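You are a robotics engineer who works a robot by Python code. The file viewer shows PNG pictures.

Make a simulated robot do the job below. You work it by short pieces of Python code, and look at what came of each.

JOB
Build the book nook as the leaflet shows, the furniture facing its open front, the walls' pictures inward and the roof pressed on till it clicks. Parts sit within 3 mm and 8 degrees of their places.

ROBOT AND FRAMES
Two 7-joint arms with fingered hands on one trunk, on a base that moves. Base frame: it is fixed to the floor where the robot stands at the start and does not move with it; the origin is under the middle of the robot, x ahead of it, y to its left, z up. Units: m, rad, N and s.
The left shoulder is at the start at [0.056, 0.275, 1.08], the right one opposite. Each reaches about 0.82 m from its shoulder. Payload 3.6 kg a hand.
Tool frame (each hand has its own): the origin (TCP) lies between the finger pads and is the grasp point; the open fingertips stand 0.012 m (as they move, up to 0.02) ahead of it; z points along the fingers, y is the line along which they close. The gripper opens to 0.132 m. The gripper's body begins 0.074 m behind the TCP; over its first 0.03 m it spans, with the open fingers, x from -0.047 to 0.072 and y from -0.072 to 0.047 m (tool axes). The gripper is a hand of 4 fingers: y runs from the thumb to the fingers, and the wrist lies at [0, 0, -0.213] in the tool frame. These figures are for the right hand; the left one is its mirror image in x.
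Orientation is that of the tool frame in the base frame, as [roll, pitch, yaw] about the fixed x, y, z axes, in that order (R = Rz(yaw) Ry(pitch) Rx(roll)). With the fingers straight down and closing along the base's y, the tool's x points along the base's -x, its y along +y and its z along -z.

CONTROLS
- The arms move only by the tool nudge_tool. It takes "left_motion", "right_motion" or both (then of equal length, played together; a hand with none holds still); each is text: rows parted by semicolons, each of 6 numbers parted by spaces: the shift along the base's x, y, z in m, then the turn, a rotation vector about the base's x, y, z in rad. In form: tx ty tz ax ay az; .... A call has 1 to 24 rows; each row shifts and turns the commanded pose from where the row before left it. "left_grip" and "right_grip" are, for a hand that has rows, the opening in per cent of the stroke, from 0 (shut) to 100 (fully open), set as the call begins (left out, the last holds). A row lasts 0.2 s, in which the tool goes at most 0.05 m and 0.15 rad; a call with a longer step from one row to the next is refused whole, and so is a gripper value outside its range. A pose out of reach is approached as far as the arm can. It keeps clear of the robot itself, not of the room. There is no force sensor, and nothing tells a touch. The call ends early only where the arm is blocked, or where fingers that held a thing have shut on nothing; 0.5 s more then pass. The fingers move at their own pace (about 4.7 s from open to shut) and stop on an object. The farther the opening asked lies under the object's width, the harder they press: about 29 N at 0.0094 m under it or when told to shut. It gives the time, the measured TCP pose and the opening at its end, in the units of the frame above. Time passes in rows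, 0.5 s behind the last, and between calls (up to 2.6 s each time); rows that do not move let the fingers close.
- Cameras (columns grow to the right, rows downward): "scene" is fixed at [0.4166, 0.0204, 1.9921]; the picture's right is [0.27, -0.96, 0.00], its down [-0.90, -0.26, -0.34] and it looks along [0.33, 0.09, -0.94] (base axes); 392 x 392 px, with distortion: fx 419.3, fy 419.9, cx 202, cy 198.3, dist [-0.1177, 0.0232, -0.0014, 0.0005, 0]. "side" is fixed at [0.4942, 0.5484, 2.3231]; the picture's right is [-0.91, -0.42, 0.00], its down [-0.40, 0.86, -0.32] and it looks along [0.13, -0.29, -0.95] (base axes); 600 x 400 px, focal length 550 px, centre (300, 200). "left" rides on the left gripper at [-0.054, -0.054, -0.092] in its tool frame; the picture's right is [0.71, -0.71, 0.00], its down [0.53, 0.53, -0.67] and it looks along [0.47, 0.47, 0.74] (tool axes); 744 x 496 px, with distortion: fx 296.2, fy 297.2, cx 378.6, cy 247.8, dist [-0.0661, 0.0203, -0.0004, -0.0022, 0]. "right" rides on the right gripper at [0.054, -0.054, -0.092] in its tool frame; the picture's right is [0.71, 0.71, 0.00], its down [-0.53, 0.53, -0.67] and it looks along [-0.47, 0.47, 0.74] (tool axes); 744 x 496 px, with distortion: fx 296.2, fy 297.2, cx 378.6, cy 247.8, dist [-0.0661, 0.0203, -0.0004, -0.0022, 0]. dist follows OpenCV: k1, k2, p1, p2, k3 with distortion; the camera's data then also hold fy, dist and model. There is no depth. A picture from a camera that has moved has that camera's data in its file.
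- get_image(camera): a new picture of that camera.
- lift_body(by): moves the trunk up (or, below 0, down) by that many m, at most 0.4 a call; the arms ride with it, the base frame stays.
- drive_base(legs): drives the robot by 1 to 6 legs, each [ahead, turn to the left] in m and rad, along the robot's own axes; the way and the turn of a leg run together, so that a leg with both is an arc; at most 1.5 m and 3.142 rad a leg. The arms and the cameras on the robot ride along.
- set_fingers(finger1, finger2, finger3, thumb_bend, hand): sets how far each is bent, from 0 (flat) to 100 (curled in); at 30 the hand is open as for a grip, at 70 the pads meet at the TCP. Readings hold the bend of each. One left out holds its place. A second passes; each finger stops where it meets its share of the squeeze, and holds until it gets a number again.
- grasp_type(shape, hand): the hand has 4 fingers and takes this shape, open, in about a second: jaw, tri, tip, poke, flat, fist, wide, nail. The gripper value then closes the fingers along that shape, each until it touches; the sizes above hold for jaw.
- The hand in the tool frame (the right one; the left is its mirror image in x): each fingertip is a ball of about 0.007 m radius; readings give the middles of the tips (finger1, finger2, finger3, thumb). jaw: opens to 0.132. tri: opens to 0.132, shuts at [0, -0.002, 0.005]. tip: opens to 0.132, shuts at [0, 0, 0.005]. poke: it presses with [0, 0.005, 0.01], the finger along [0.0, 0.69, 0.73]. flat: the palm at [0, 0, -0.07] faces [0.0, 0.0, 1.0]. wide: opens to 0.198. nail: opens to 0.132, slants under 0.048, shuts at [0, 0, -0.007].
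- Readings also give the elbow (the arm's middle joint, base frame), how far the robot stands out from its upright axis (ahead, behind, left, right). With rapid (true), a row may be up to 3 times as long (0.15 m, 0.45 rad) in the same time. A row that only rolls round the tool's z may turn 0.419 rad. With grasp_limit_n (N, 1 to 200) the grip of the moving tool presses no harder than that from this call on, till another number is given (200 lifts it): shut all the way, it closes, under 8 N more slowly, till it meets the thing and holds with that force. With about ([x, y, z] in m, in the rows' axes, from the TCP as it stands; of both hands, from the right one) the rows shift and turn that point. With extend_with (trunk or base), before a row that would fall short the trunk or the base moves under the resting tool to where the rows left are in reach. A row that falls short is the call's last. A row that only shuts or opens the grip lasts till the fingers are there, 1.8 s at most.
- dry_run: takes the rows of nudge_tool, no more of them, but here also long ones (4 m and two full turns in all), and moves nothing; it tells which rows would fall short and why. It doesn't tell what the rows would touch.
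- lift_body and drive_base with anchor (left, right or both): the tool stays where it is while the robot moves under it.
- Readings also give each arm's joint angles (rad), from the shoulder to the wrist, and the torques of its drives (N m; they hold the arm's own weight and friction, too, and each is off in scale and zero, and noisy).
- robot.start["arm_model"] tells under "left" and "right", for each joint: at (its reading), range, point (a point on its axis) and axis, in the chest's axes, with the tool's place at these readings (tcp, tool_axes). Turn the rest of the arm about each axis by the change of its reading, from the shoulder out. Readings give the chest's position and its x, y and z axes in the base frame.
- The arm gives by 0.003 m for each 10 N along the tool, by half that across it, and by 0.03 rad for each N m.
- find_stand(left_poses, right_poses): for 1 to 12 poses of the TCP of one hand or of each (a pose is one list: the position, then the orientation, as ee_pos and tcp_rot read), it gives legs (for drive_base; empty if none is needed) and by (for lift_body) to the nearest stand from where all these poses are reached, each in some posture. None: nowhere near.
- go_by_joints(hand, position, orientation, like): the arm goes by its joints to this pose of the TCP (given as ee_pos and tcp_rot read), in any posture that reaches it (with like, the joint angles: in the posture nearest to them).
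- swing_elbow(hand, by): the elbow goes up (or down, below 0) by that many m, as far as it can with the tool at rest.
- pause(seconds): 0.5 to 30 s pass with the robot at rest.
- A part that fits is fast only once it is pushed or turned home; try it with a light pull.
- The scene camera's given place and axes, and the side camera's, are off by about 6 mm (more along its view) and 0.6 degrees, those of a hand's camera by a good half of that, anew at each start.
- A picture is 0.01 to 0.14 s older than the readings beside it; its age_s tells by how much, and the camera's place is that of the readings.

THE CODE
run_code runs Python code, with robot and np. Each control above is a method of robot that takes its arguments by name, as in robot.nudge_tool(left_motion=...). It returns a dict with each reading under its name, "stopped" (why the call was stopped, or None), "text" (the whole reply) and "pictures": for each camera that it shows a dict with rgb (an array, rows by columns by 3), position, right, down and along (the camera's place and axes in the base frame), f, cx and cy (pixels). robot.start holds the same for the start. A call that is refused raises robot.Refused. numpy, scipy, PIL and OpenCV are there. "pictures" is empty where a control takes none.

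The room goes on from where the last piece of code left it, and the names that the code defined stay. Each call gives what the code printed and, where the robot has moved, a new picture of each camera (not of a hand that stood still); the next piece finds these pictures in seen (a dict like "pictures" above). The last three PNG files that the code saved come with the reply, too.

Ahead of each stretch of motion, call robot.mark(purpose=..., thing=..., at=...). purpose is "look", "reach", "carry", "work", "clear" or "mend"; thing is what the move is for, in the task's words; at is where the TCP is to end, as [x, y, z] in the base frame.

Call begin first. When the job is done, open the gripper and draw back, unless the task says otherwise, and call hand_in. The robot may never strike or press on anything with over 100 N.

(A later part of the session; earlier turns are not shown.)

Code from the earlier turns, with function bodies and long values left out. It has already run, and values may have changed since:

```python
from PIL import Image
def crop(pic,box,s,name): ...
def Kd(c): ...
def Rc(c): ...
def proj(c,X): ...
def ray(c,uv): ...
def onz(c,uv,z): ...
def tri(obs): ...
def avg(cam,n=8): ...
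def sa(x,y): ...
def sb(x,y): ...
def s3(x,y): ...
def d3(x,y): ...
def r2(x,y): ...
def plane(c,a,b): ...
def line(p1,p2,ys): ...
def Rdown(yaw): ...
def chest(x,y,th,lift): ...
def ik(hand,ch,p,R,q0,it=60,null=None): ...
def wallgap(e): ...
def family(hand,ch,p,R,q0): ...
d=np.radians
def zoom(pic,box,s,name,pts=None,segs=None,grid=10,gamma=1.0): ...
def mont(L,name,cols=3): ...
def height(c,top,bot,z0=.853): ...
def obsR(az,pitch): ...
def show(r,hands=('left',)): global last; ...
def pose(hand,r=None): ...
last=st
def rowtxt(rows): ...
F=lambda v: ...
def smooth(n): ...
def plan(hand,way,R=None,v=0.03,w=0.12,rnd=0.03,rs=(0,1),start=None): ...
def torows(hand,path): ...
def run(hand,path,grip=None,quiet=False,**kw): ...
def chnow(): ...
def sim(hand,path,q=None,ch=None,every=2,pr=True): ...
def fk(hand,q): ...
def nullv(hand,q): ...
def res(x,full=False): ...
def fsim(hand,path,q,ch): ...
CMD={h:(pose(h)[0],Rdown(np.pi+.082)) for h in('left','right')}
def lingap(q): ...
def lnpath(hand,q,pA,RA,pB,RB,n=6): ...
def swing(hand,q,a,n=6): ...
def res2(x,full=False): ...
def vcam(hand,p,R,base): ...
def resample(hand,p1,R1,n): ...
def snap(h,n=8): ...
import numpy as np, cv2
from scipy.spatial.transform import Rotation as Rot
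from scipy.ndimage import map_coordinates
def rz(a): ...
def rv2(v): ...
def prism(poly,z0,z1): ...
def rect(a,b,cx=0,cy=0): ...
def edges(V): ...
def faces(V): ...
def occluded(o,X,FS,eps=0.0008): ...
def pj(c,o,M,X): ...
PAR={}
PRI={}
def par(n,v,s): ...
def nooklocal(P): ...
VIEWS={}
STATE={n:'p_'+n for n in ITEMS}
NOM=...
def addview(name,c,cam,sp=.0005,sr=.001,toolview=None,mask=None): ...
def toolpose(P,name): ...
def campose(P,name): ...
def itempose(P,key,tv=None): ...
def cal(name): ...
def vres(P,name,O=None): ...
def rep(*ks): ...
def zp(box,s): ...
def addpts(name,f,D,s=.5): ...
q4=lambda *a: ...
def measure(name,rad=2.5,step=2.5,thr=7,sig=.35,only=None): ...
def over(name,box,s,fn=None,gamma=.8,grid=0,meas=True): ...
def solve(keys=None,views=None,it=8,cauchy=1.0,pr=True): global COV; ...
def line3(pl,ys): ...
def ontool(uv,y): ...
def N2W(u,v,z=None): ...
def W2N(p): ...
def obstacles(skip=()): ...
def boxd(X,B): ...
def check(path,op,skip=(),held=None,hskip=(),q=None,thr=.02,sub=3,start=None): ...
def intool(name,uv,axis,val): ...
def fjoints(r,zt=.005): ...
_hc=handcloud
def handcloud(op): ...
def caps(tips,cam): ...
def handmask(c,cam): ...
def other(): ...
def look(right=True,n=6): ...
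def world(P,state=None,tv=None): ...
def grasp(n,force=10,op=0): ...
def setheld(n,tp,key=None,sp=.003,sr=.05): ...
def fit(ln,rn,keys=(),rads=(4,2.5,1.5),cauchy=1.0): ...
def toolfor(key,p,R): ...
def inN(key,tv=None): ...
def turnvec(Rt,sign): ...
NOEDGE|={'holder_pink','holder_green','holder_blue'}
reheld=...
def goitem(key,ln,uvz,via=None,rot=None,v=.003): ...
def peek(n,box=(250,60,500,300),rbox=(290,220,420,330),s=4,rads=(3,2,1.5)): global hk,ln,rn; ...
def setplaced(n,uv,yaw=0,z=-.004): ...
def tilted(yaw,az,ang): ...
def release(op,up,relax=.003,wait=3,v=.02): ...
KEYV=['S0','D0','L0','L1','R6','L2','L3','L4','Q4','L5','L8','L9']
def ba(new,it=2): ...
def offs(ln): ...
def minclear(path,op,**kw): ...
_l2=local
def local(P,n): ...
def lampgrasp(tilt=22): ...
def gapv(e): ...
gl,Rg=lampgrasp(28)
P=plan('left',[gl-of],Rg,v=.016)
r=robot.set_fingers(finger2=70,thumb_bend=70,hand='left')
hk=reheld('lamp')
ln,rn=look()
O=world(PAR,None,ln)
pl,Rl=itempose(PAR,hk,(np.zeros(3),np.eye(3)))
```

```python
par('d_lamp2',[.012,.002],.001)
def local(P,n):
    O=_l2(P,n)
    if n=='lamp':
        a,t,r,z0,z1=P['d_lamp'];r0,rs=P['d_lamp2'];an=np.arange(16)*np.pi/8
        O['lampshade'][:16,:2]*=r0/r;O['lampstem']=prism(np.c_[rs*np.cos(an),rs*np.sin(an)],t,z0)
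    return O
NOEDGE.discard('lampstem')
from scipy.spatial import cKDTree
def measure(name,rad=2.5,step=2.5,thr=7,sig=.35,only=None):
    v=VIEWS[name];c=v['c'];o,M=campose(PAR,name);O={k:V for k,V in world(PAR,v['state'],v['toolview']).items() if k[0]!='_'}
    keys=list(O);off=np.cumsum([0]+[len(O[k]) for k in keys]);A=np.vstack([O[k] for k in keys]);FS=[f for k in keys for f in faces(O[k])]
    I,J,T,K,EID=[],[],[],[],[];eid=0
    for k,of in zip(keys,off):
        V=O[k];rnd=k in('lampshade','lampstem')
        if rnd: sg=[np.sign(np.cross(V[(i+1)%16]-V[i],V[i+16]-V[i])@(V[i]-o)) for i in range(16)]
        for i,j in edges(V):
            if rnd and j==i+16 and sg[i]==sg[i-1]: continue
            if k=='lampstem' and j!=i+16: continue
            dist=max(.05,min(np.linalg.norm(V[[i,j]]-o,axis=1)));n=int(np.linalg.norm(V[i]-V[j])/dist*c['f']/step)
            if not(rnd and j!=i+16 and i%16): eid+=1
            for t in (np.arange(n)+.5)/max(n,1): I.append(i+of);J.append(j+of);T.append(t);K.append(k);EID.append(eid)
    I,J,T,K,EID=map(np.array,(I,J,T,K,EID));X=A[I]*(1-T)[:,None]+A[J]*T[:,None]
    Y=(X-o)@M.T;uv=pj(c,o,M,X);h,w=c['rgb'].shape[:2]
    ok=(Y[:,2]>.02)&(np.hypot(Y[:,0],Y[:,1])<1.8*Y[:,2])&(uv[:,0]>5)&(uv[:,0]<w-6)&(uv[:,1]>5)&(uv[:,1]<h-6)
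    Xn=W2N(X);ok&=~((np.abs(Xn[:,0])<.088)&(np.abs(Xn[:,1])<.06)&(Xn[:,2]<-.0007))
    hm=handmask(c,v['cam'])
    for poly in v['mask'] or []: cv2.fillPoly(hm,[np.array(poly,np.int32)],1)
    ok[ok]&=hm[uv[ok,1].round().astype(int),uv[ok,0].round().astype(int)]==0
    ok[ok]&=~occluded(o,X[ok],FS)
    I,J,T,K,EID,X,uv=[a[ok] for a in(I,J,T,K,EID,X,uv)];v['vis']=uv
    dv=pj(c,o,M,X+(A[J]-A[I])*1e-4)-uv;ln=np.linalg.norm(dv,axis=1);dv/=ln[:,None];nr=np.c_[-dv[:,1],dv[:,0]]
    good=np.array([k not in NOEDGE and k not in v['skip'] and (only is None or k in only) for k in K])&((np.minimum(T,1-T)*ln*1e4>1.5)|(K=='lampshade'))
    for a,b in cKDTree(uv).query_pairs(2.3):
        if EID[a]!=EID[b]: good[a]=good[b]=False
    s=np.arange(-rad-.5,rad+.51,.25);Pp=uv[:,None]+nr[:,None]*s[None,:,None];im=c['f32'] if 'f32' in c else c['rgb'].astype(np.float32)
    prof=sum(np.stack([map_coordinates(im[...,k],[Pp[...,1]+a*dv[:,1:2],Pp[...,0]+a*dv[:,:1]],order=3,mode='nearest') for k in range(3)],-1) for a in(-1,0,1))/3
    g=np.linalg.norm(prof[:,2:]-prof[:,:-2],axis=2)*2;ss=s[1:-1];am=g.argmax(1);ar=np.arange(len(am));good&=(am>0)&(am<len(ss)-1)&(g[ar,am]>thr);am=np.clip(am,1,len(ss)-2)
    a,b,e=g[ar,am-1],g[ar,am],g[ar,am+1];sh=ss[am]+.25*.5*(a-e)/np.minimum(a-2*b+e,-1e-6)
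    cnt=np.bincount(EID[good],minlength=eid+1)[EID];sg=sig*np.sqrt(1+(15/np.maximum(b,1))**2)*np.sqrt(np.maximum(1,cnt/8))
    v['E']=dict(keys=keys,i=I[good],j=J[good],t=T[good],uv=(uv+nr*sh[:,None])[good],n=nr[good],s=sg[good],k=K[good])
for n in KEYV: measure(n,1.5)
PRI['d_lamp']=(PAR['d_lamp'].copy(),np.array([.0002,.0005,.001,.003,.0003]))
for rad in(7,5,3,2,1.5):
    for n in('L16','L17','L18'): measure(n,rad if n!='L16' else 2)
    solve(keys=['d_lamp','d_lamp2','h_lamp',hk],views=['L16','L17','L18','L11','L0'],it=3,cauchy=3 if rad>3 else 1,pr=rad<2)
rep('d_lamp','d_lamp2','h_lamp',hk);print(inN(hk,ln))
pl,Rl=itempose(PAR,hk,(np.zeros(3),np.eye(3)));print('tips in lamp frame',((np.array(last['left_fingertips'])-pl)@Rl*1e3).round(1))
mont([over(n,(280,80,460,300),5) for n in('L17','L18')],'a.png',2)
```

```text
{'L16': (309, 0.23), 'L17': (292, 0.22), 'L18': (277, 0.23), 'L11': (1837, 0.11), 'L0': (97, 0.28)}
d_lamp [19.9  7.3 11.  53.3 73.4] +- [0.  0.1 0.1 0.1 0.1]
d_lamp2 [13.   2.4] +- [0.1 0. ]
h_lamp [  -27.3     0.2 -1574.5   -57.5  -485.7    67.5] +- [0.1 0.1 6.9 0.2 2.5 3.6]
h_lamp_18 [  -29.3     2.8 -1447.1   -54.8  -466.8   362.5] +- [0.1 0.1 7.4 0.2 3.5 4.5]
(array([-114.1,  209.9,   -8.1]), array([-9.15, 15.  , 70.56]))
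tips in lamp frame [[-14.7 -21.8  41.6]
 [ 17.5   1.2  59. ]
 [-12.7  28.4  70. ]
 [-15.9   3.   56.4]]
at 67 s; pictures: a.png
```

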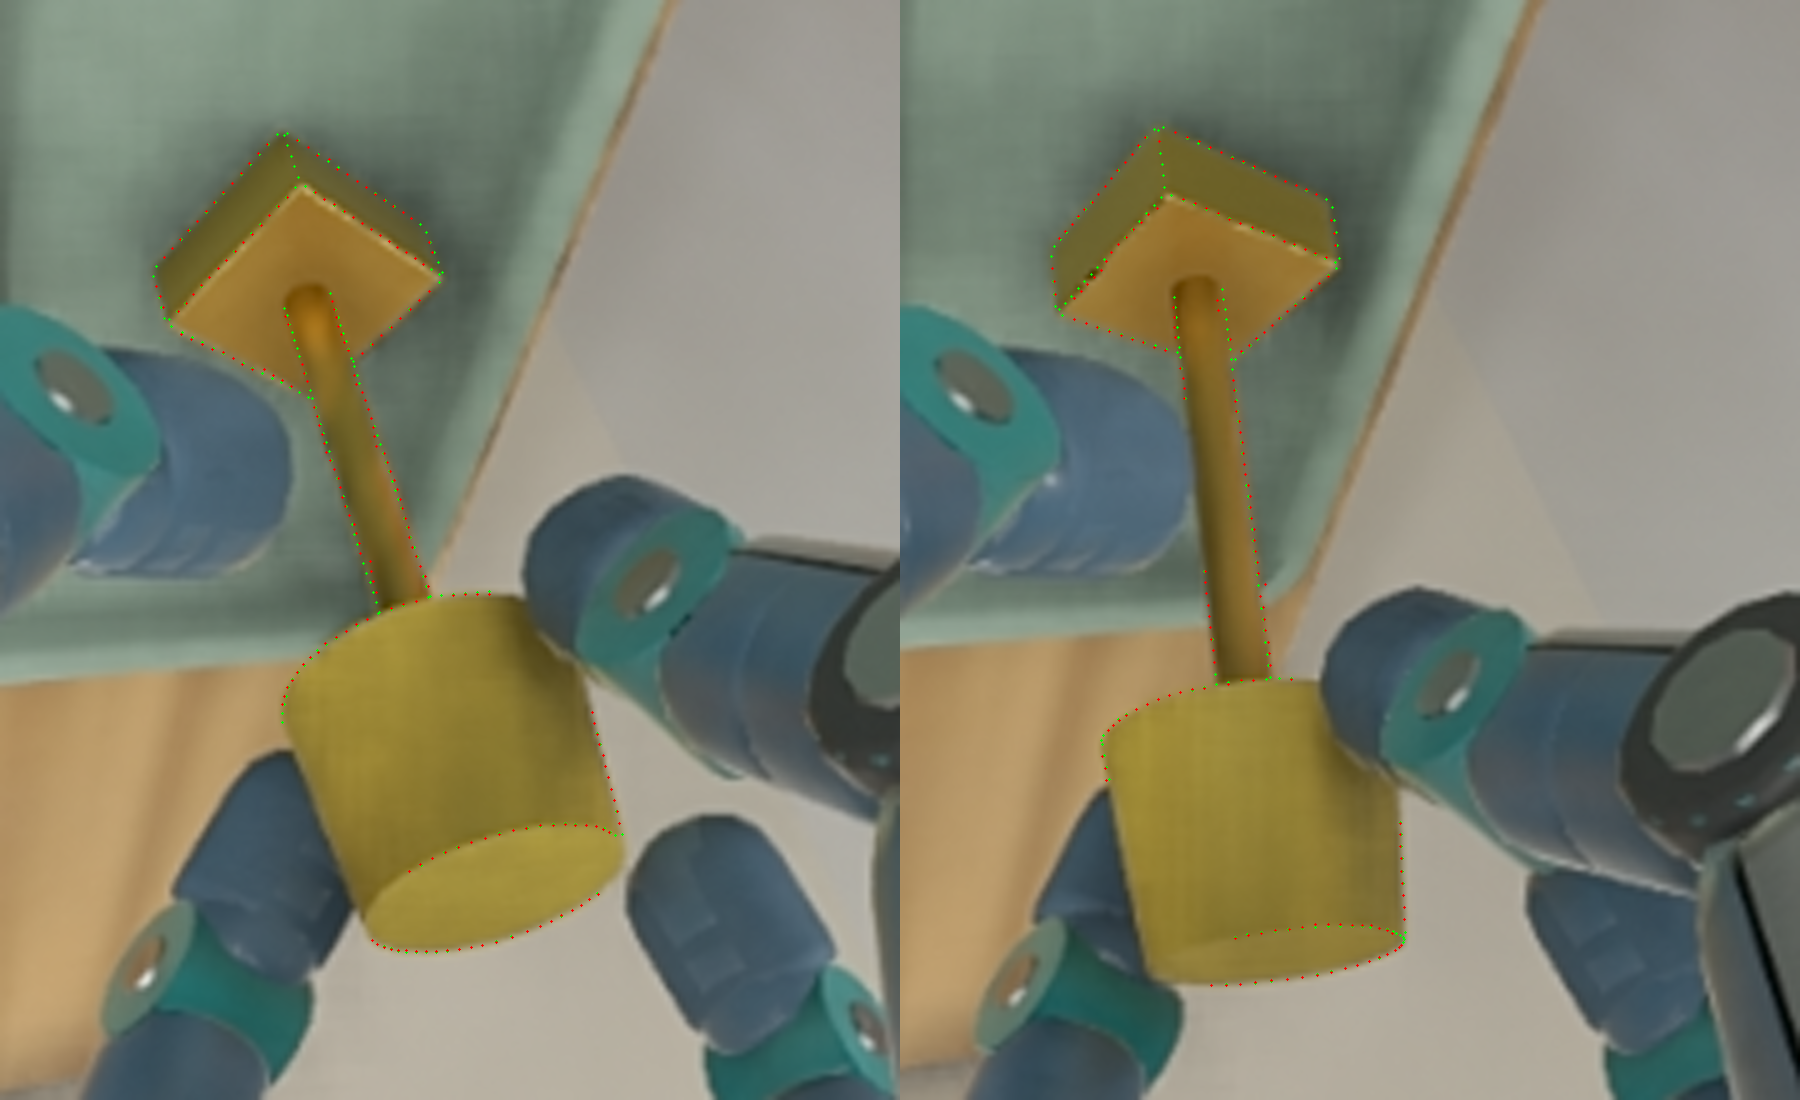

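```python
def handcloud(op):
    G=_hc(.05);L=[]
    if isinstance(op,str): T=[(dv,t[:2]@dv,t[2]) for t,dv in zip(np.array(last['left_fingertips']),([-1,0],[0,1],[1,0],[0,-1]))]
    else:
        op=np.ones(2)*op;T=[(dv,o/2+.007,.005) for dv,o in(([1,0],op[0]),([-1,0],op[0]),([0,1],op[1]),([0,-1],op[1]))]
    for dv,r,z in T:
        J=fjoints(r,z)
        for a,b in zip(J[:-1],J[1:]): L+=[np.r_[np.array(dv)*e[0],e[1],.0075 if e[1]>-.02 else .009] for e in np.linspace(a,b,6)]
    G['finger']=np.array(L);return G
for k in(1,2):
    pt,Rt=toolfor(hk,N2W(*PAR['mk_lamp'][:2])-[0,0,.004],rz(PAR['nook'][3]+k*np.pi/2));print(k,W2N(pt),Rt[:,2])
    s0=(pt+[.004,0,.1],Rt)
    for op in('now',.06): check(plan('left',[pt+[0,0,.015],pt],start=s0),op,held=('lamp',hk),hskip=('floor','table'),start=s0,sub=1)
pt,Rt=toolfor(hk,N2W(*PAR['mk_lamp'][:2]),rz(PAR['nook'][3]+np.pi));p0=CMD['left'][0]
P1=plan('left',[p0+[.025,-.012,.05],[.77,.39,1.085],[.785,.28,1.085],pt+[.004,.004,.11]],Rt,v=.028,w=.14,rnd=.05,rs=(.15,.9))
o=sim('left',P1,every=2);print([round(float(gapv(x[1][3])),3) for x in o]);check(P1,'now',held=('lamp',hk),thr=.03);
```

```text
1 [-0.0509 -0.037   0.0563] [-0.4656  0.3061 -0.8303]
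5 rows; q end [ 1.72  0.58 -1.89  1.81 -1.05  1.41 -0.37] max|q| [1.87 0.68 1.89 1.86 1.05 1.54 0.39] elbow [0.785 0.383 1.278]
    [('finger', 'FR', -13.3, 4), ('finger', 'stairs3', 10.8, 4), ('body', 'FR', 11.3, 4), ('finger', 'stairs2', 11.4, 4), ('finger', 'stairs1', 14.8, 4), ('HELD', 'FR', 14.9, 4)]
5 rows; q end [ 1.72  0.58 -1.89  1.81 -1.05  1.41 -0.37] max|q| [1.87 0.68 1.89 1.86 1.05 1.54 0.39] elbow [0.785 0.383 1.278]
    [('finger', 'FR', -14.8, 4), ('finger', 'stairs2', 8.2, 4), ('finger', 'stairs3', 8.9, 4), ('finger', 'stairs1', 10.8, 4), ('body', 'FR', 11.3, 4), ('HELD', 'FR', 14.9, 4), ('finger', 'stairs0', 19.3, 4)]
2 [-0.0348 -0.023   0.0563] [-0.3061 -0.4656 -0.8303]
5 rows; q end [ 1.72  1.06 -2.09  2.02 -0.73  0.71  0.47] max|q| [1.9  1.18 2.09 2.07 0.73 0.89 0.53] elbow [0.711 0.515 1.304]
    [('camera', 'BL', -9.8, 1), ('camera', 'case', 7.5, 4), ('finger', 'stairs3', 12.5, 4), ('finger', 'FR', 13.0, 4), ('HELD', 'FR', 14.9, 4), ('body', 'case', 15.2, 4), ('finger', 'case', 16.5, 4)]
5 rows; q end [ 1.72  1.06 -2.09  2.02 -0.73  0.71  0.47] max|q| [1.9  1.18 2.09 2.07 0.73 0.89 0.53] elbow [0.711 0.515 1.304]
    [('camera', 'BL', -9.8, 1), ('finger', 'stairs3', -0.6, 4), ('finger', 'stairs2', 2.5, 4), ('camera', 'case', 7.5, 4), ('finger', 'stairs1', 10.6, 4), ('finger', 'case', 11.3, 3), ('HELD', 'FR', 14.9, 4), ('body', 'case', 15.2, 4), ('finger', 'FR', 17.1, 0)]
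0 [0.675 0.459 0.944] [ 1.66  1.46 -2.1   2.24 -1.44  1.37 -1.15] el [0.612 0.588 1.307] gap 0.027 wr [0.765 0.416 1.132]
2 [0.69  0.452 0.974] [ 1.73  1.46 -2.06  2.22 -1.35  1.44 -1.17] el [0.612 0.584 1.319] gap 0.031 wr [0.78  0.409 1.161]
4 [0.709 0.439 1.004] [ 1.79  1.43 -2.03  2.12 -1.19  1.5  -1.06] el [0.62  0.577 1.329] gap 0.039 wr [0.81  0.409 1.188]
6 [0.729 0.423 1.031] [ 1.83  1.39 -2.01  2.   -1.02  1.55 -0.88] el [0.63  0.568 1.337] gap 0.048 wr [0.841 0.415 1.212]
8 [0.75  0.406 1.058] [ 1.87  1.36 -2.    1.9  -0.87  1.58 -0.68] el [0.636 0.561 1.345] gap 0.056 wr [0.865 0.422 1.236]
10 [0.767 0.379 1.078] [ 1.91  1.33 -2.    1.83 -0.74  1.56 -0.44] el [0.643 0.553 1.352] gap 0.064 wr [0.879 0.42  1.254]
12 [0.776 0.344 1.085] [ 1.94  1.3  -2.01  1.84 -0.64  1.46 -0.17] el [0.647 0.547 1.358] gap 0.071 wr [0.88  0.407 1.26 ]
14 [0.781 0.307 1.085] [ 1.97  1.29 -2.03  1.9  -0.57  1.3   0.11] el [0.648 0.543 1.365] gap 0.075 wr [0.87  0.389 1.26 ]
16 [0.781 0.27  1.076] [ 2.01  1.28 -2.07  2.   -0.55  1.09  0.4 ] el [0.649 0.538 1.372] gap 0.080 wr [0.85  0.367 1.253]
18 [0.774 0.243 1.058] [ 2.    1.22 -2.08  2.06 -0.56  0.96  0.49] el [0.663 0.527 1.371] gap 0.092 wr [0.839 0.342 1.235]
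19 [0.772 0.237 1.054] [ 1.99  1.2  -2.08  2.07 -0.57  0.93  0.5 ] el [0.668 0.524 1.371] gap 0.096 wr [0.837 0.336 1.23 ]
[0.028, 0.03, 0.032, 0.036, 0.04, 0.045, 0.049, 0.053, 0.057, 0.061, 0.065, 0.069, 0.071, 0.074, 0.076, 0.079, 0.081, 0.087, 0.093, 0.097]
20 rows; q end [ 1.99  1.2  -2.08  2.07 -0.57  0.93  0.5 ] max|q| [2.01 1.46 2.1  2.24 1.44 1.58 1.17] elbow [0.668 0.524 1.371]
    [('HELD', 'table', 6.9, 0), ('wrist', 'shelf', 16.9, 11), ('finger', 'FR', 18.9, 19), ('HELD', 'roof', 19.1, 2), ('elbow', 'wallL', 20.2, 0), ('HELD', 'FR', 20.5, 19), ('finger', 'roof', 25.8, 0), ('HELD', 'FL', 27.9, 14), ('wrist', 'strip', 29.6, 11)]
at 67 s; pictures: none, as the robot has not moved
```

```python
G=handcloud('now')
for k in(1,2):
    pt,Rt=toolfor(hk,N2W(*PAR['mk_lamp'][:2])-[0,0,.004],rz(PAR['nook'][3]+k*np.pi/2))
    print(k,'cam',(W2N(G['camera'][[0,1,-1],:3]@Rt.T+pt)*1e3).round(0).tolist())
    for i,nm in enumerate(('f1','f2','f3','th')): print('  ',nm,(W2N(G['finger'][[i*18,i*18+6,i*18+12,i*18+17],:3]@Rt.T+pt)*1e3).round(0).tolist())
mont([zoom(VIEWS['Q5']['c'],(300,175,360,225),10,None),zoom(VIEWS['Q12']['c'],(385,145,445,195),10,None),zoom(VIEWS['R6']['c'],(375,0,435,50),10,None),zoom(VIEWS['Q4']['c'],(295,95,355,145),10,None)],'a.png',2)
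```

```text
1 cam [[37.0, -132.0, 96.0], [14.0, -98.0, 127.0], [34.0, -127.0, 104.0]]
   f1 [[14.0, -64.0, 102.0], [9.0, -51.0, 61.0], [-11.0, -41.0, 43.0], [-28.0, -36.0, 38.0]]
   f2 [[-11.0, -29.0, 130.0], [-26.0, -1.0, 100.0], [-39.0, 0.0, 75.0], [-51.0, -4.0, 55.0]]
   f3 [[-49.0, -62.0, 137.0], [-80.0, -47.0, 109.0], [-84.0, -38.0, 83.0], [-78.0, -34.0, 66.0]]
   th [[-24.0, -97.0, 109.0], [-45.0, -86.0, 71.0], [-51.0, -59.0, 57.0], [-53.0, -38.0, 52.0]]
2 cam [[60.0, 65.0, 96.0], [26.0, 42.0, 127.0], [56.0, 62.0, 104.0]]
   f1 [[-8.0, 42.0, 102.0], [-21.0, 37.0, 61.0], [-31.0, 17.0, 43.0], [-36.0, -0.0, 38.0]]
   f2 [[-43.0, 17.0, 130.0], [-71.0, 2.0, 100.0], [-72.0, -11.0, 75.0], [-67.0, -23.0, 55.0]]
   f3 [[-10.0, -21.0, 137.0], [-25.0, -52.0, 109.0], [-34.0, -56.0, 83.0], [-37.0, -50.0, 66.0]]
   th [[25.0, 4.0, 109.0], [14.0, -17.0, 71.0], [-13.0, -23.0, 57.0], [-34.0, -25.0, 52.0]]
at 67 s; pictures: a.png
```

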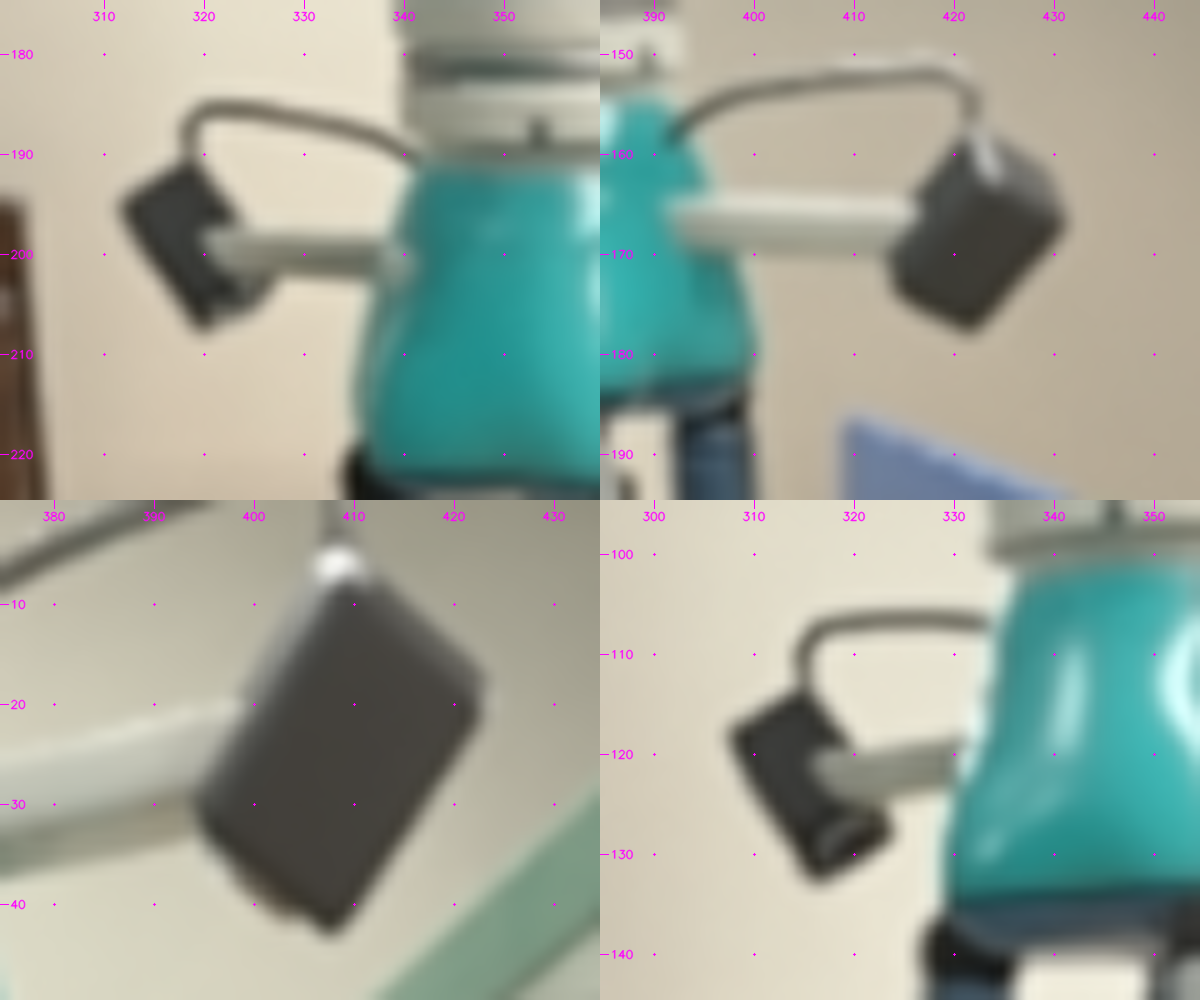

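```python
_hc2=handcloud
def handcloud(op):
    G=_hc2(op);t,M=NOM['left'];t=t+[.001,.001,0]
    G['camera']=np.array([np.r_[t+a*M[0]+b*M[1]-c*M[2],.002] for a in(-.007,0,.007) for b in(-.007,0,.007) for c in(.002,.009,.017,.025)]+[[-x,-x,-.105,.006] for x in np.linspace(.025,.055,8)])
    return G
for lean in(0,4,6):
    Rlamp=rz(PAR['nook'][3])@rv2([0,-d(lean),0])@rz(np.pi)
    pt,Rt=toolfor(hk,N2W(*PAR['mk_lamp'][:2])-[0,0,.004],Rlamp);print(lean)
    s0=(pt+[0,0,.1],Rt);check(plan('left',[pt+[0,0,.015],pt],start=s0),'now',held=('lamp',hk),hskip=('floor','table'),start=s0,sub=2)
Rlamp=rz(PAR['nook'][3])@rv2([0,-d(5),0])@rz(np.pi);pt,Rt=toolfor(hk,N2W(*PAR['mk_lamp'][:2]),Rlamp)
P1=plan('left',[p0+[.025,-.015,.05],[.755,.385,1.10],[.77,.28,1.11],pt+[0,.003,.125]],Rt,v=.028,w=.14,rnd=.05,rs=(.12,.9))
check(P1,'now',held=('lamp',hk),thr=.04);
```

```text
0
5 rows; q end [ 1.71  1.06 -2.09  2.02 -0.73  0.71  0.47] max|q| [1.9  1.19 2.09 2.09 0.73 0.88 0.53] elbow [0.711 0.515 1.304]
    [('camera', 'BL', 1.3, 1), ('camera', 'case', 9.5, 4), ('finger', 'stairs3', 12.5, 4), ('finger', 'FR', 13.0, 0), ('HELD', 'FR', 14.9, 0), ('body', 'case', 15.2, 4), ('finger', 'case', 16.5, 4)]
4
5 rows; q end [ 1.74  1.09 -2.11  2.1  -0.83  0.63  0.53] max|q| [1.92 1.22 2.11 2.16 0.83 0.82 0.58] elbow [0.705 0.519 1.311]
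    [('camera', 'BL', 5.6, 2), ('camera', 'case', 9.9, 4), ('finger', 'FR', 12.8, 0), ('HELD', 'FR', 13.7, 0), ('body', 'FL', 15.1, 3), ('finger', 'stairs3', 18.7, 4)]
6
5 rows; q end [ 1.75  1.1  -2.12  2.13 -0.89  0.6   0.57] max|q| [1.94 1.23 2.12 2.19 0.89 0.79 0.61] elbow [0.702 0.521 1.314]
    [('camera', 'BL', 8.3, 2), ('camera', 'case', 10.1, 4), ('body', 'FL', 10.7, 3), ('finger', 'FR', 12.8, 0), ('HELD', 'FR', 12.8, 0), ('finger', 'FL', 19.7, 3)]
20 rows; q end [ 2.05  1.27 -2.06  2.17 -0.65  0.89  0.57] max|q| [2.08 1.46 2.1  2.24 1.44 1.56 1.16] elbow [0.647 0.534 1.38 ]
    [('HELD', 'table', 6.9, 0), ('HELD', 'FR', 17.0, 19), ('HELD', 'FL', 17.3, 14), ('HELD', 'roof', 19.4, 2), ('elbow', 'wallL', 20.2, 0), ('finger', 'FR', 24.4, 19), ('finger', 'roof', 25.9, 0), ('wrist', 'shelf', 30.5, 11), ('camera', 'FL', 34.1, 1), ('finger', 'FL', 36.4, 19)]
at 67 s; pictures: none, as the robot has not moved
```

```python
Rlamp=rz(PAR['nook'][3])@rv2([0,-d(5.5),0])@rz(np.pi);pt,Rt=toolfor(hk,N2W(*PAR['mk_lamp'][:2]),Rlamp)
P1=plan('left',[p0+[.03,-.025,.05],[.76,.385,1.10],[.775,.28,1.11],pt+[0,.003,.115]],Rt,v=.028,w=.14,rnd=.05,rs=(.1,.9))
if minclear(P1,'now',held=('lamp',hk),thr=.03)>5:
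    robot.mark(purpose='carry',thing='lamp',at=F(pt-[0,0,.004]))
    run('left',P1);peek('lamp',(200,0,560,330),(280,100,420,330),3,rads=(6,4,2,1.5))
```

```text
19 rows; q end [ 2.03  1.26 -2.07  2.18 -0.67  0.86  0.58] max|q| [2.06 1.45 2.1  2.24 1.44 1.55 1.14] elbow [0.65  0.534 1.377]
    [('HELD', 'table', 6.8, 0), ('HELD', 'FR', 17.0, 18), ('HELD', 'roof', 17.5, 2), ('finger', 'FR', 18.6, 18), ('elbow', 'wallL', 20.5, 0), ('HELD', 'FL', 22.7, 13), ('finger', 'roof', 25.8, 0), ('wrist', 'shelf', 26.4, 10)]
stopped: None t 71.6
  left ee_pos [0.7638, 0.2372, 1.061]
  left tcp_rot [2.914, -0.489, -1.581]
  left width 0.0144
  left bend [56.0, 54.0, 56.0, 76.0]
  left fingertips [[-0.0289, -0.0006, 0.0056], [0.0007, 0.0302, 0.0123], [0.0287, -0.0003, 0.0048], [-0.0001, -0.0023, 0.0038]]
  left joint angles [2.039, 1.267, -2.066, 2.175, -0.67, 0.876, 0.578]
  left elbow [0.6501, 0.5322, 1.376]
  base [0.4591, 0.034, 0.081] out [0.431, 0.258, 0.558, 0.429] chest [0.4664, 0.0328, 1.2053] [0.9966, 0.0816, -0.0139]
  err mm [1.3 1.6 1.3] deg [ 0.25  0.3  -0.07]
L19 tool-cmd mm [1.2 2.1 1.2]
{'L19': (779, 0.16), 'Q19': (388, 0.3)}
v_L19 [-0.6 -0.9 -0.4  1.5 -1.2  0.5] +- [0.1 0.  0.  0.4 0.5 0.6]
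h_lamp_19 [  -29.7     3.2 -1442.2   -54.   -470.9   383.9] +- [0.  0.1 5.9 0.1 2.8 3.5]
in nook [-48.6 -16.8 116.2] [   9.98    1.01 -179.34]
torques [10.84, 0.72, 4.97, -0.95, 0.24, -0.08, 0.07]
at 72 s; pictures: scene, left, side
```

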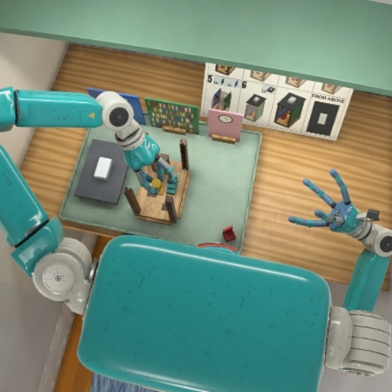

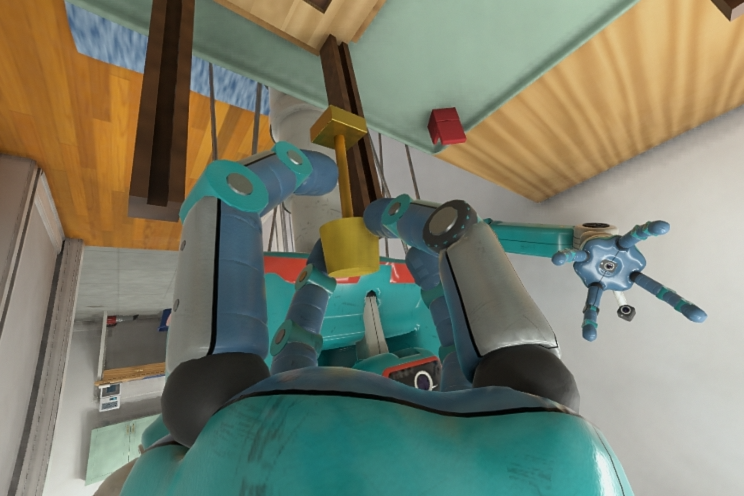

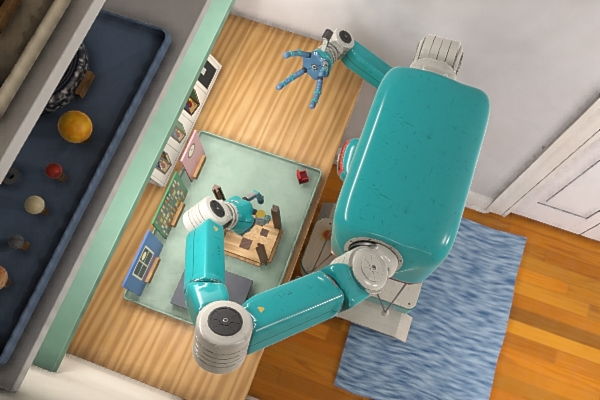

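```python
def mont(L,name,cols=3):
    rows=[]
    for i in range(0,len(L),cols):
        h=max(a.shape[0] for a in L[i:i+cols]);rows.append(np.hstack([np.pad(a,((0,h-a.shape[0]),(0,0),(0,0))) for a in L[i:i+cols]]))
    w=max(r.shape[1] for r in rows);M=np.vstack([np.pad(r,((0,0),(0,w-r.shape[1]),(0,0))) for r in rows])
    s=min(1,1950/max(M.shape[:2]))
    Image.fromarray(M if s==1 else cv2.resize(M,None,fx=s,fy=s,interpolation=cv2.INTER_AREA)).save(name)
x=PAR[hk].copy();x[2]+=np.pi;x[4:]*=-1;hk='h_lampr';par(hk,x,np.array([.003,.003,.1,.003,.1,.1]));STATE['lamp']=hk
def rotto(key,ln,want=(0,0,0)):
    R=rz(PAR['nook'][3]).T@itempose(PAR,key,ln)[1];return Rot.from_matrix(rv2(np.radians(want))@R.T).as_rotvec()
print(inN(hk,ln));u,v=PAR['mk_lamp'][:2]
tgt=goitem(hk,ln,[u,v,.005],rot=rotto(hk,ln,(0,-5.5,0)),v=1)[-1]
P=plan('left',[tgt[0]+[0,0,.07],tgt[0]],tgt[1],v=.02,rs=(0,.5))
if minclear(P,'now',held=('lamp',hk),hskip=('floor',))>5:
    run('left',P);peek('lamp',(240,40,480,290),(280,180,420,330),4)
```

```text
(array([-48.6, -16.8, 116.2]), array([ 0.64, -6.37,  0.38]))
8 rows; q end [ 1.78  1.1  -2.14  2.11 -0.8   0.62  0.5 ] max|q| [2.02 1.26 2.14 2.18 0.8  0.85 0.57] elbow [0.7   0.517 1.32 ]
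    [('camera', 'BL', 5.5, 4), ('camera', 'case', 9.9, 7), ('finger', 'FR', 11.4, 4), ('HELD', 'FR', 11.6, 4), ('body', 'FL', 13.3, 5), ('HELD', 'table', 18.7, 7)]
stopped: None t 73.5
  left ee_pos [0.7627, 0.2307, 0.9482]
  left tcp_rot [2.901, -0.504, -1.576]
  left width 0.0144
  left bend [56.0, 54.0, 56.0, 76.0]
  left fingertips [[-0.0289, -0.0006, 0.0056], [0.0007, 0.0302, 0.0123], [0.0287, -0.0003, 0.0048], [-0.0001, -0.0023, 0.0038]]
  left joint angles [1.794, 1.098, -2.15, 2.117, -0.787, 0.623, 0.499]
  left elbow [0.7025, 0.5184, 1.3211]
  base [0.4591, 0.034, 0.081] out [0.433, 0.258, 0.537, 0.429] chest [0.4664, 0.0328, 1.2051] [0.9966, 0.0816, -0.0139]
  err mm [ 0.2 -0.3 -0.1] deg [0.08 0.15 0.27]
L20 tool-cmd mm [-0.4  0.4 -0. ]
{'L20': (917, 0.35), 'Q20': (305, 0.29)}
v_L20 [ 0.6  0.7  0.   1.9 -0.2 -2.3] +- [0.  0.  0.  0.5 0.4 0.4]
h_lamp_20 [ -29.8    3.4 1720.2  -53.8  464.6 -392.9] +- [0.  0.1 5.7 0.1 2.8 3.4]
in nook [-50.  -22.    4.2] [ 0.04 -5.55  1.29]
torques [11.61, 2.42, 4.14, 0.55, 0.16, -0.11, 0.06]
at 74 s; pictures: scene, left, side, a.png
```

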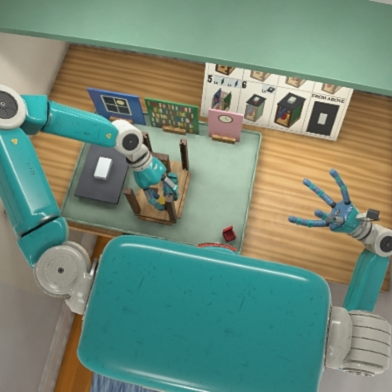

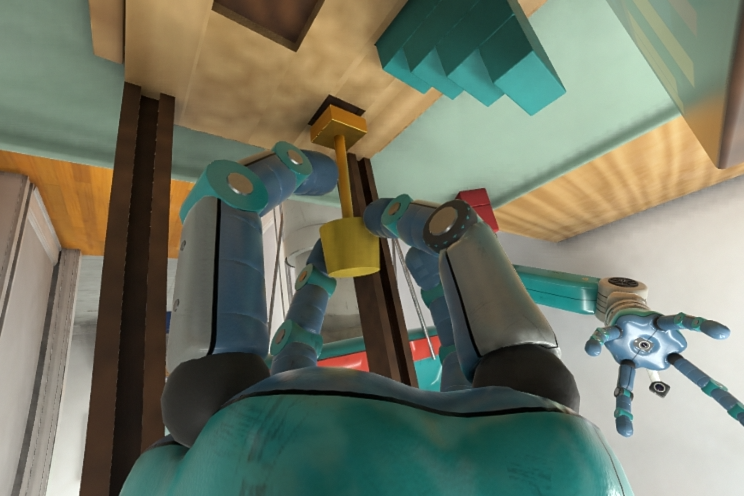

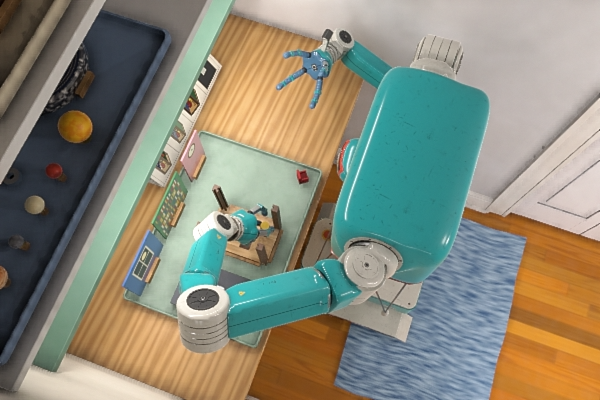

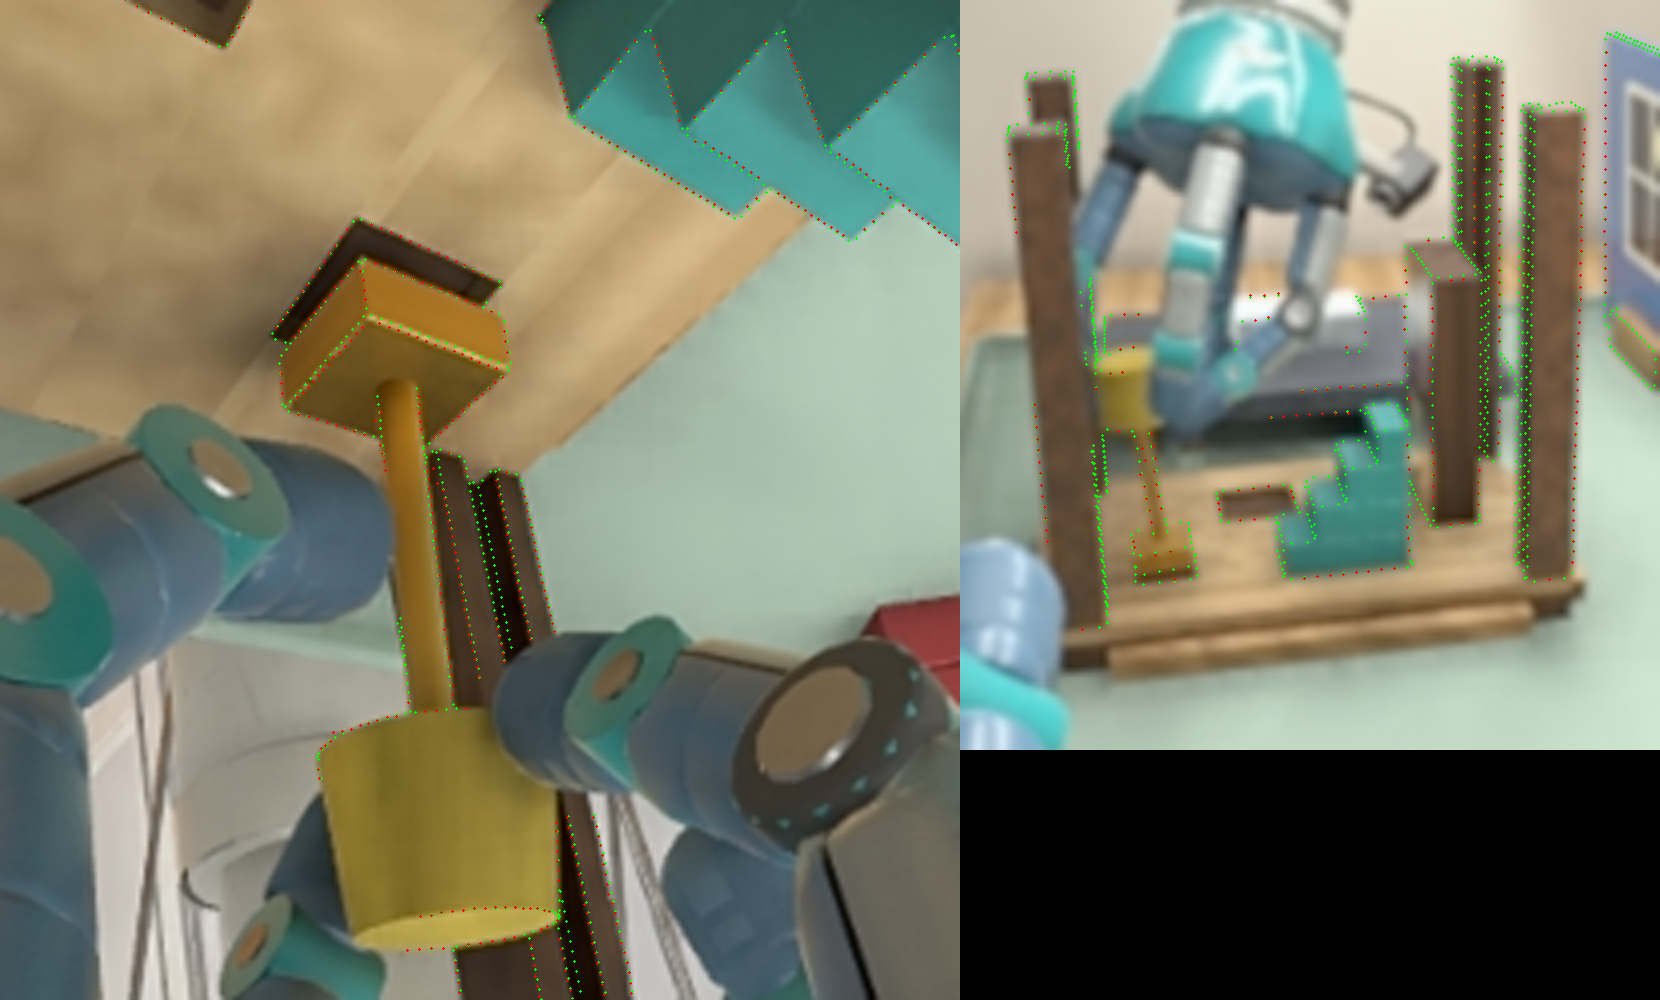

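```python
P=goitem(hk,ln,[u+.0002,v,-.0024],via=.002,rot=[0,0,-d(1.0)],v=.002)
if minclear(P,'now',held=('lamp',hk),hskip=('floor',))>2.5:
    run('left',P);peek('lamp',(240,40,480,290),(280,180,420,330),4)
```

```text
5 rows; q end [ 1.77  1.09 -2.14  2.1  -0.79  0.62  0.47] max|q| [1.78 1.09 2.14 2.1  0.79 0.63 0.47] elbow [0.704 0.514 1.316]
    [('camera', 'BL', 2.9, 0), ('camera', 'case', 6.4, 4), ('finger', 'FR', 11.6, 0), ('HELD', 'FR', 11.8, 0), ('HELD', 'table', 12.1, 4), ('body', 'FL', 13.7, 0)]
stopped: None t 74.7
  left ee_pos [0.7631, 0.2312, 0.9424]
  left tcp_rot [2.898, -0.503, -1.594]
  left width 0.0144
  left bend [56.0, 54.0, 56.0, 76.0]
  left fingertips [[-0.0289, -0.0006, 0.0056], [0.0007, 0.0302, 0.0123], [0.0287, -0.0003, 0.0048], [-0.0001, -0.0023, 0.0038]]
  left joint angles [1.777, 1.087, -2.145, 2.103, -0.791, 0.627, 0.48]
  left elbow [0.7045, 0.5148, 1.3189]
  base [0.4591, 0.034, 0.081] out [0.435, 0.257, 0.536, 0.429] chest [0.4663, 0.0329, 1.2051] [0.9966, 0.0816, -0.0138]
  err mm [0.3 0.4 0.7] deg [0.15 0.3  0.15]
L21 tool-cmd mm [-0.2  1.5  0.8]
{'L21': (1023, 0.29), 'Q21': (298, 0.28)}
v_L21 [ 0.2  0.1  0.7  0.5  3.  -1. ] +- [0.  0.  0.  0.3 0.4 0.5]
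h_lamp_21 [ -29.6    3.2 1706.5  -54.2  468.6 -389.4] +- [0.1 0.1 6.8 0.1 3.3 4.1]
in nook [-50.5 -21.9  -1.1] [-0.13 -5.4  -0.38]
torques [11.29, 2.81, 4.21, -0.09, 0.18, -0.09, 0.05]
at 75 s; pictures: scene, left, side, a.png
```

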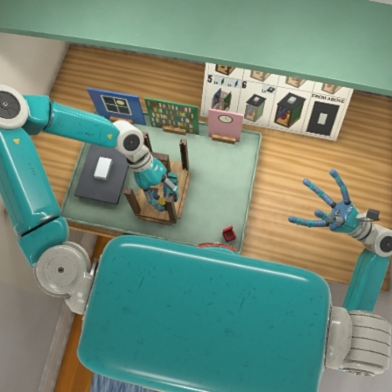

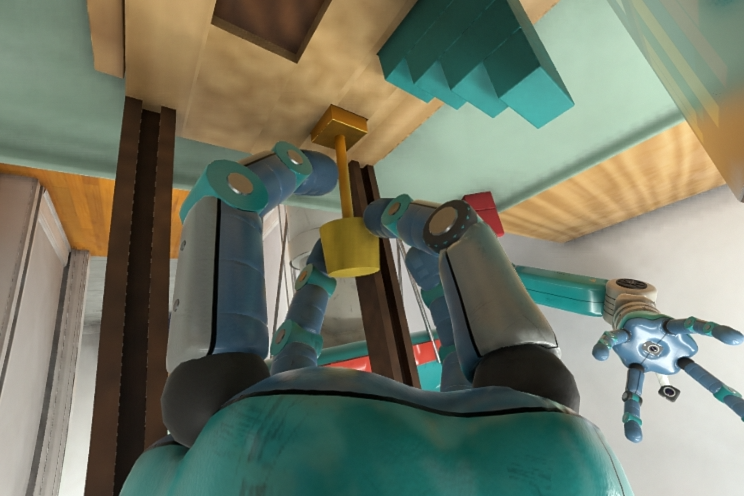

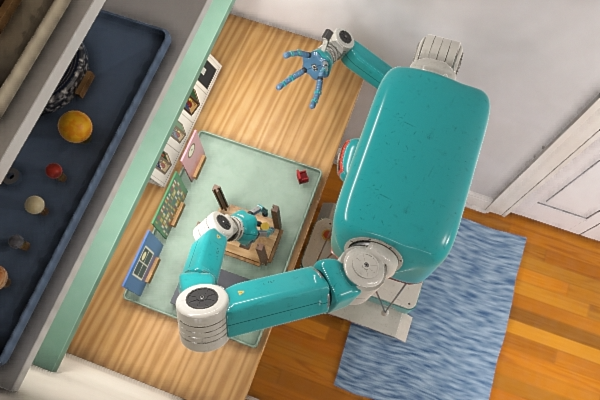

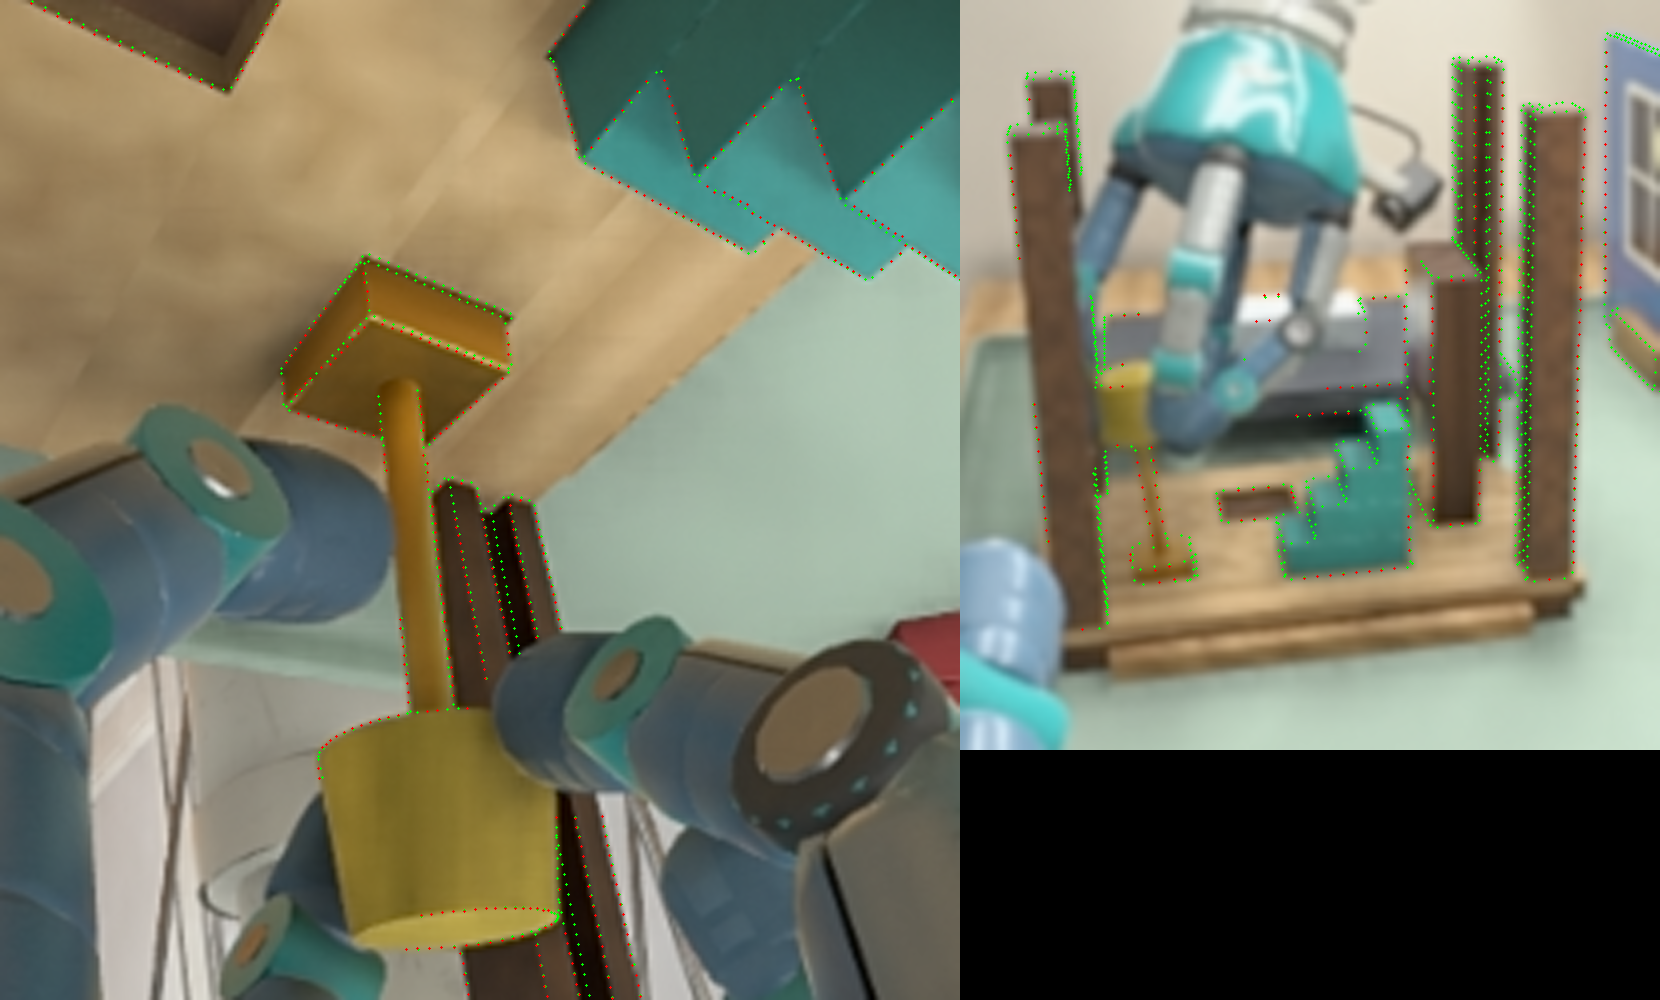

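```python
robot.mark(purpose='work',thing='lamp',at=F(CMD['left'][0]-[0,0,.003]))
run('left',plan('left',[CMD['left'][0]+[.0008,0,-.003]],v=.002));peek('lamp',(240,40,480,290),(280,180,420,330),4)
```

```text
stopped: None t 75.6
  left ee_pos [0.7641, 0.2315, 0.9393]
  left tcp_rot [2.898, -0.503, -1.594]
  left width 0.0144
  left bend [56.0, 54.0, 56.0, 76.0]
  left fingertips [[-0.0289, -0.0006, 0.0056], [0.0007, 0.0302, 0.0123], [0.0287, -0.0003, 0.0048], [0.0002, -0.0019, 0.0027]]
  left joint angles [1.768, 1.079, -2.142, 2.094, -0.792, 0.625, 0.478]
  left elbow [0.7061, 0.5131, 1.3185]
  base [0.4591, 0.034, 0.081] out [0.436, 0.257, 0.534, 0.429] chest [0.4663, 0.0328, 1.2052] [0.9966, 0.0817, -0.0138]
  err mm [0.5 0.7 0.6] deg [0.15 0.3  0.15]
L22 tool-cmd mm [0.5 0.8 0.7]
{'L22': (1009, 0.3), 'Q22': (297, 0.25)}
v_L22 [ 0.4 -0.1  0.4  0.4  1.6 -1.1] +- [0.  0.  0.  0.4 0.4 0.4]
h_lamp_22 [ -29.7    2.  1690.2  -53.3  476.1 -366.7] +- [0.1 0.1 7.5 0.1 3.3 4.4]
in nook [-49.6 -22.1  -3.4] [-0.05 -4.7  -1.52]
torques [11.37, 3.33, 3.45, 0.62, 0.05, 0.19, 0.01]
at 76 s; pictures: scene, left, side, a.png
```

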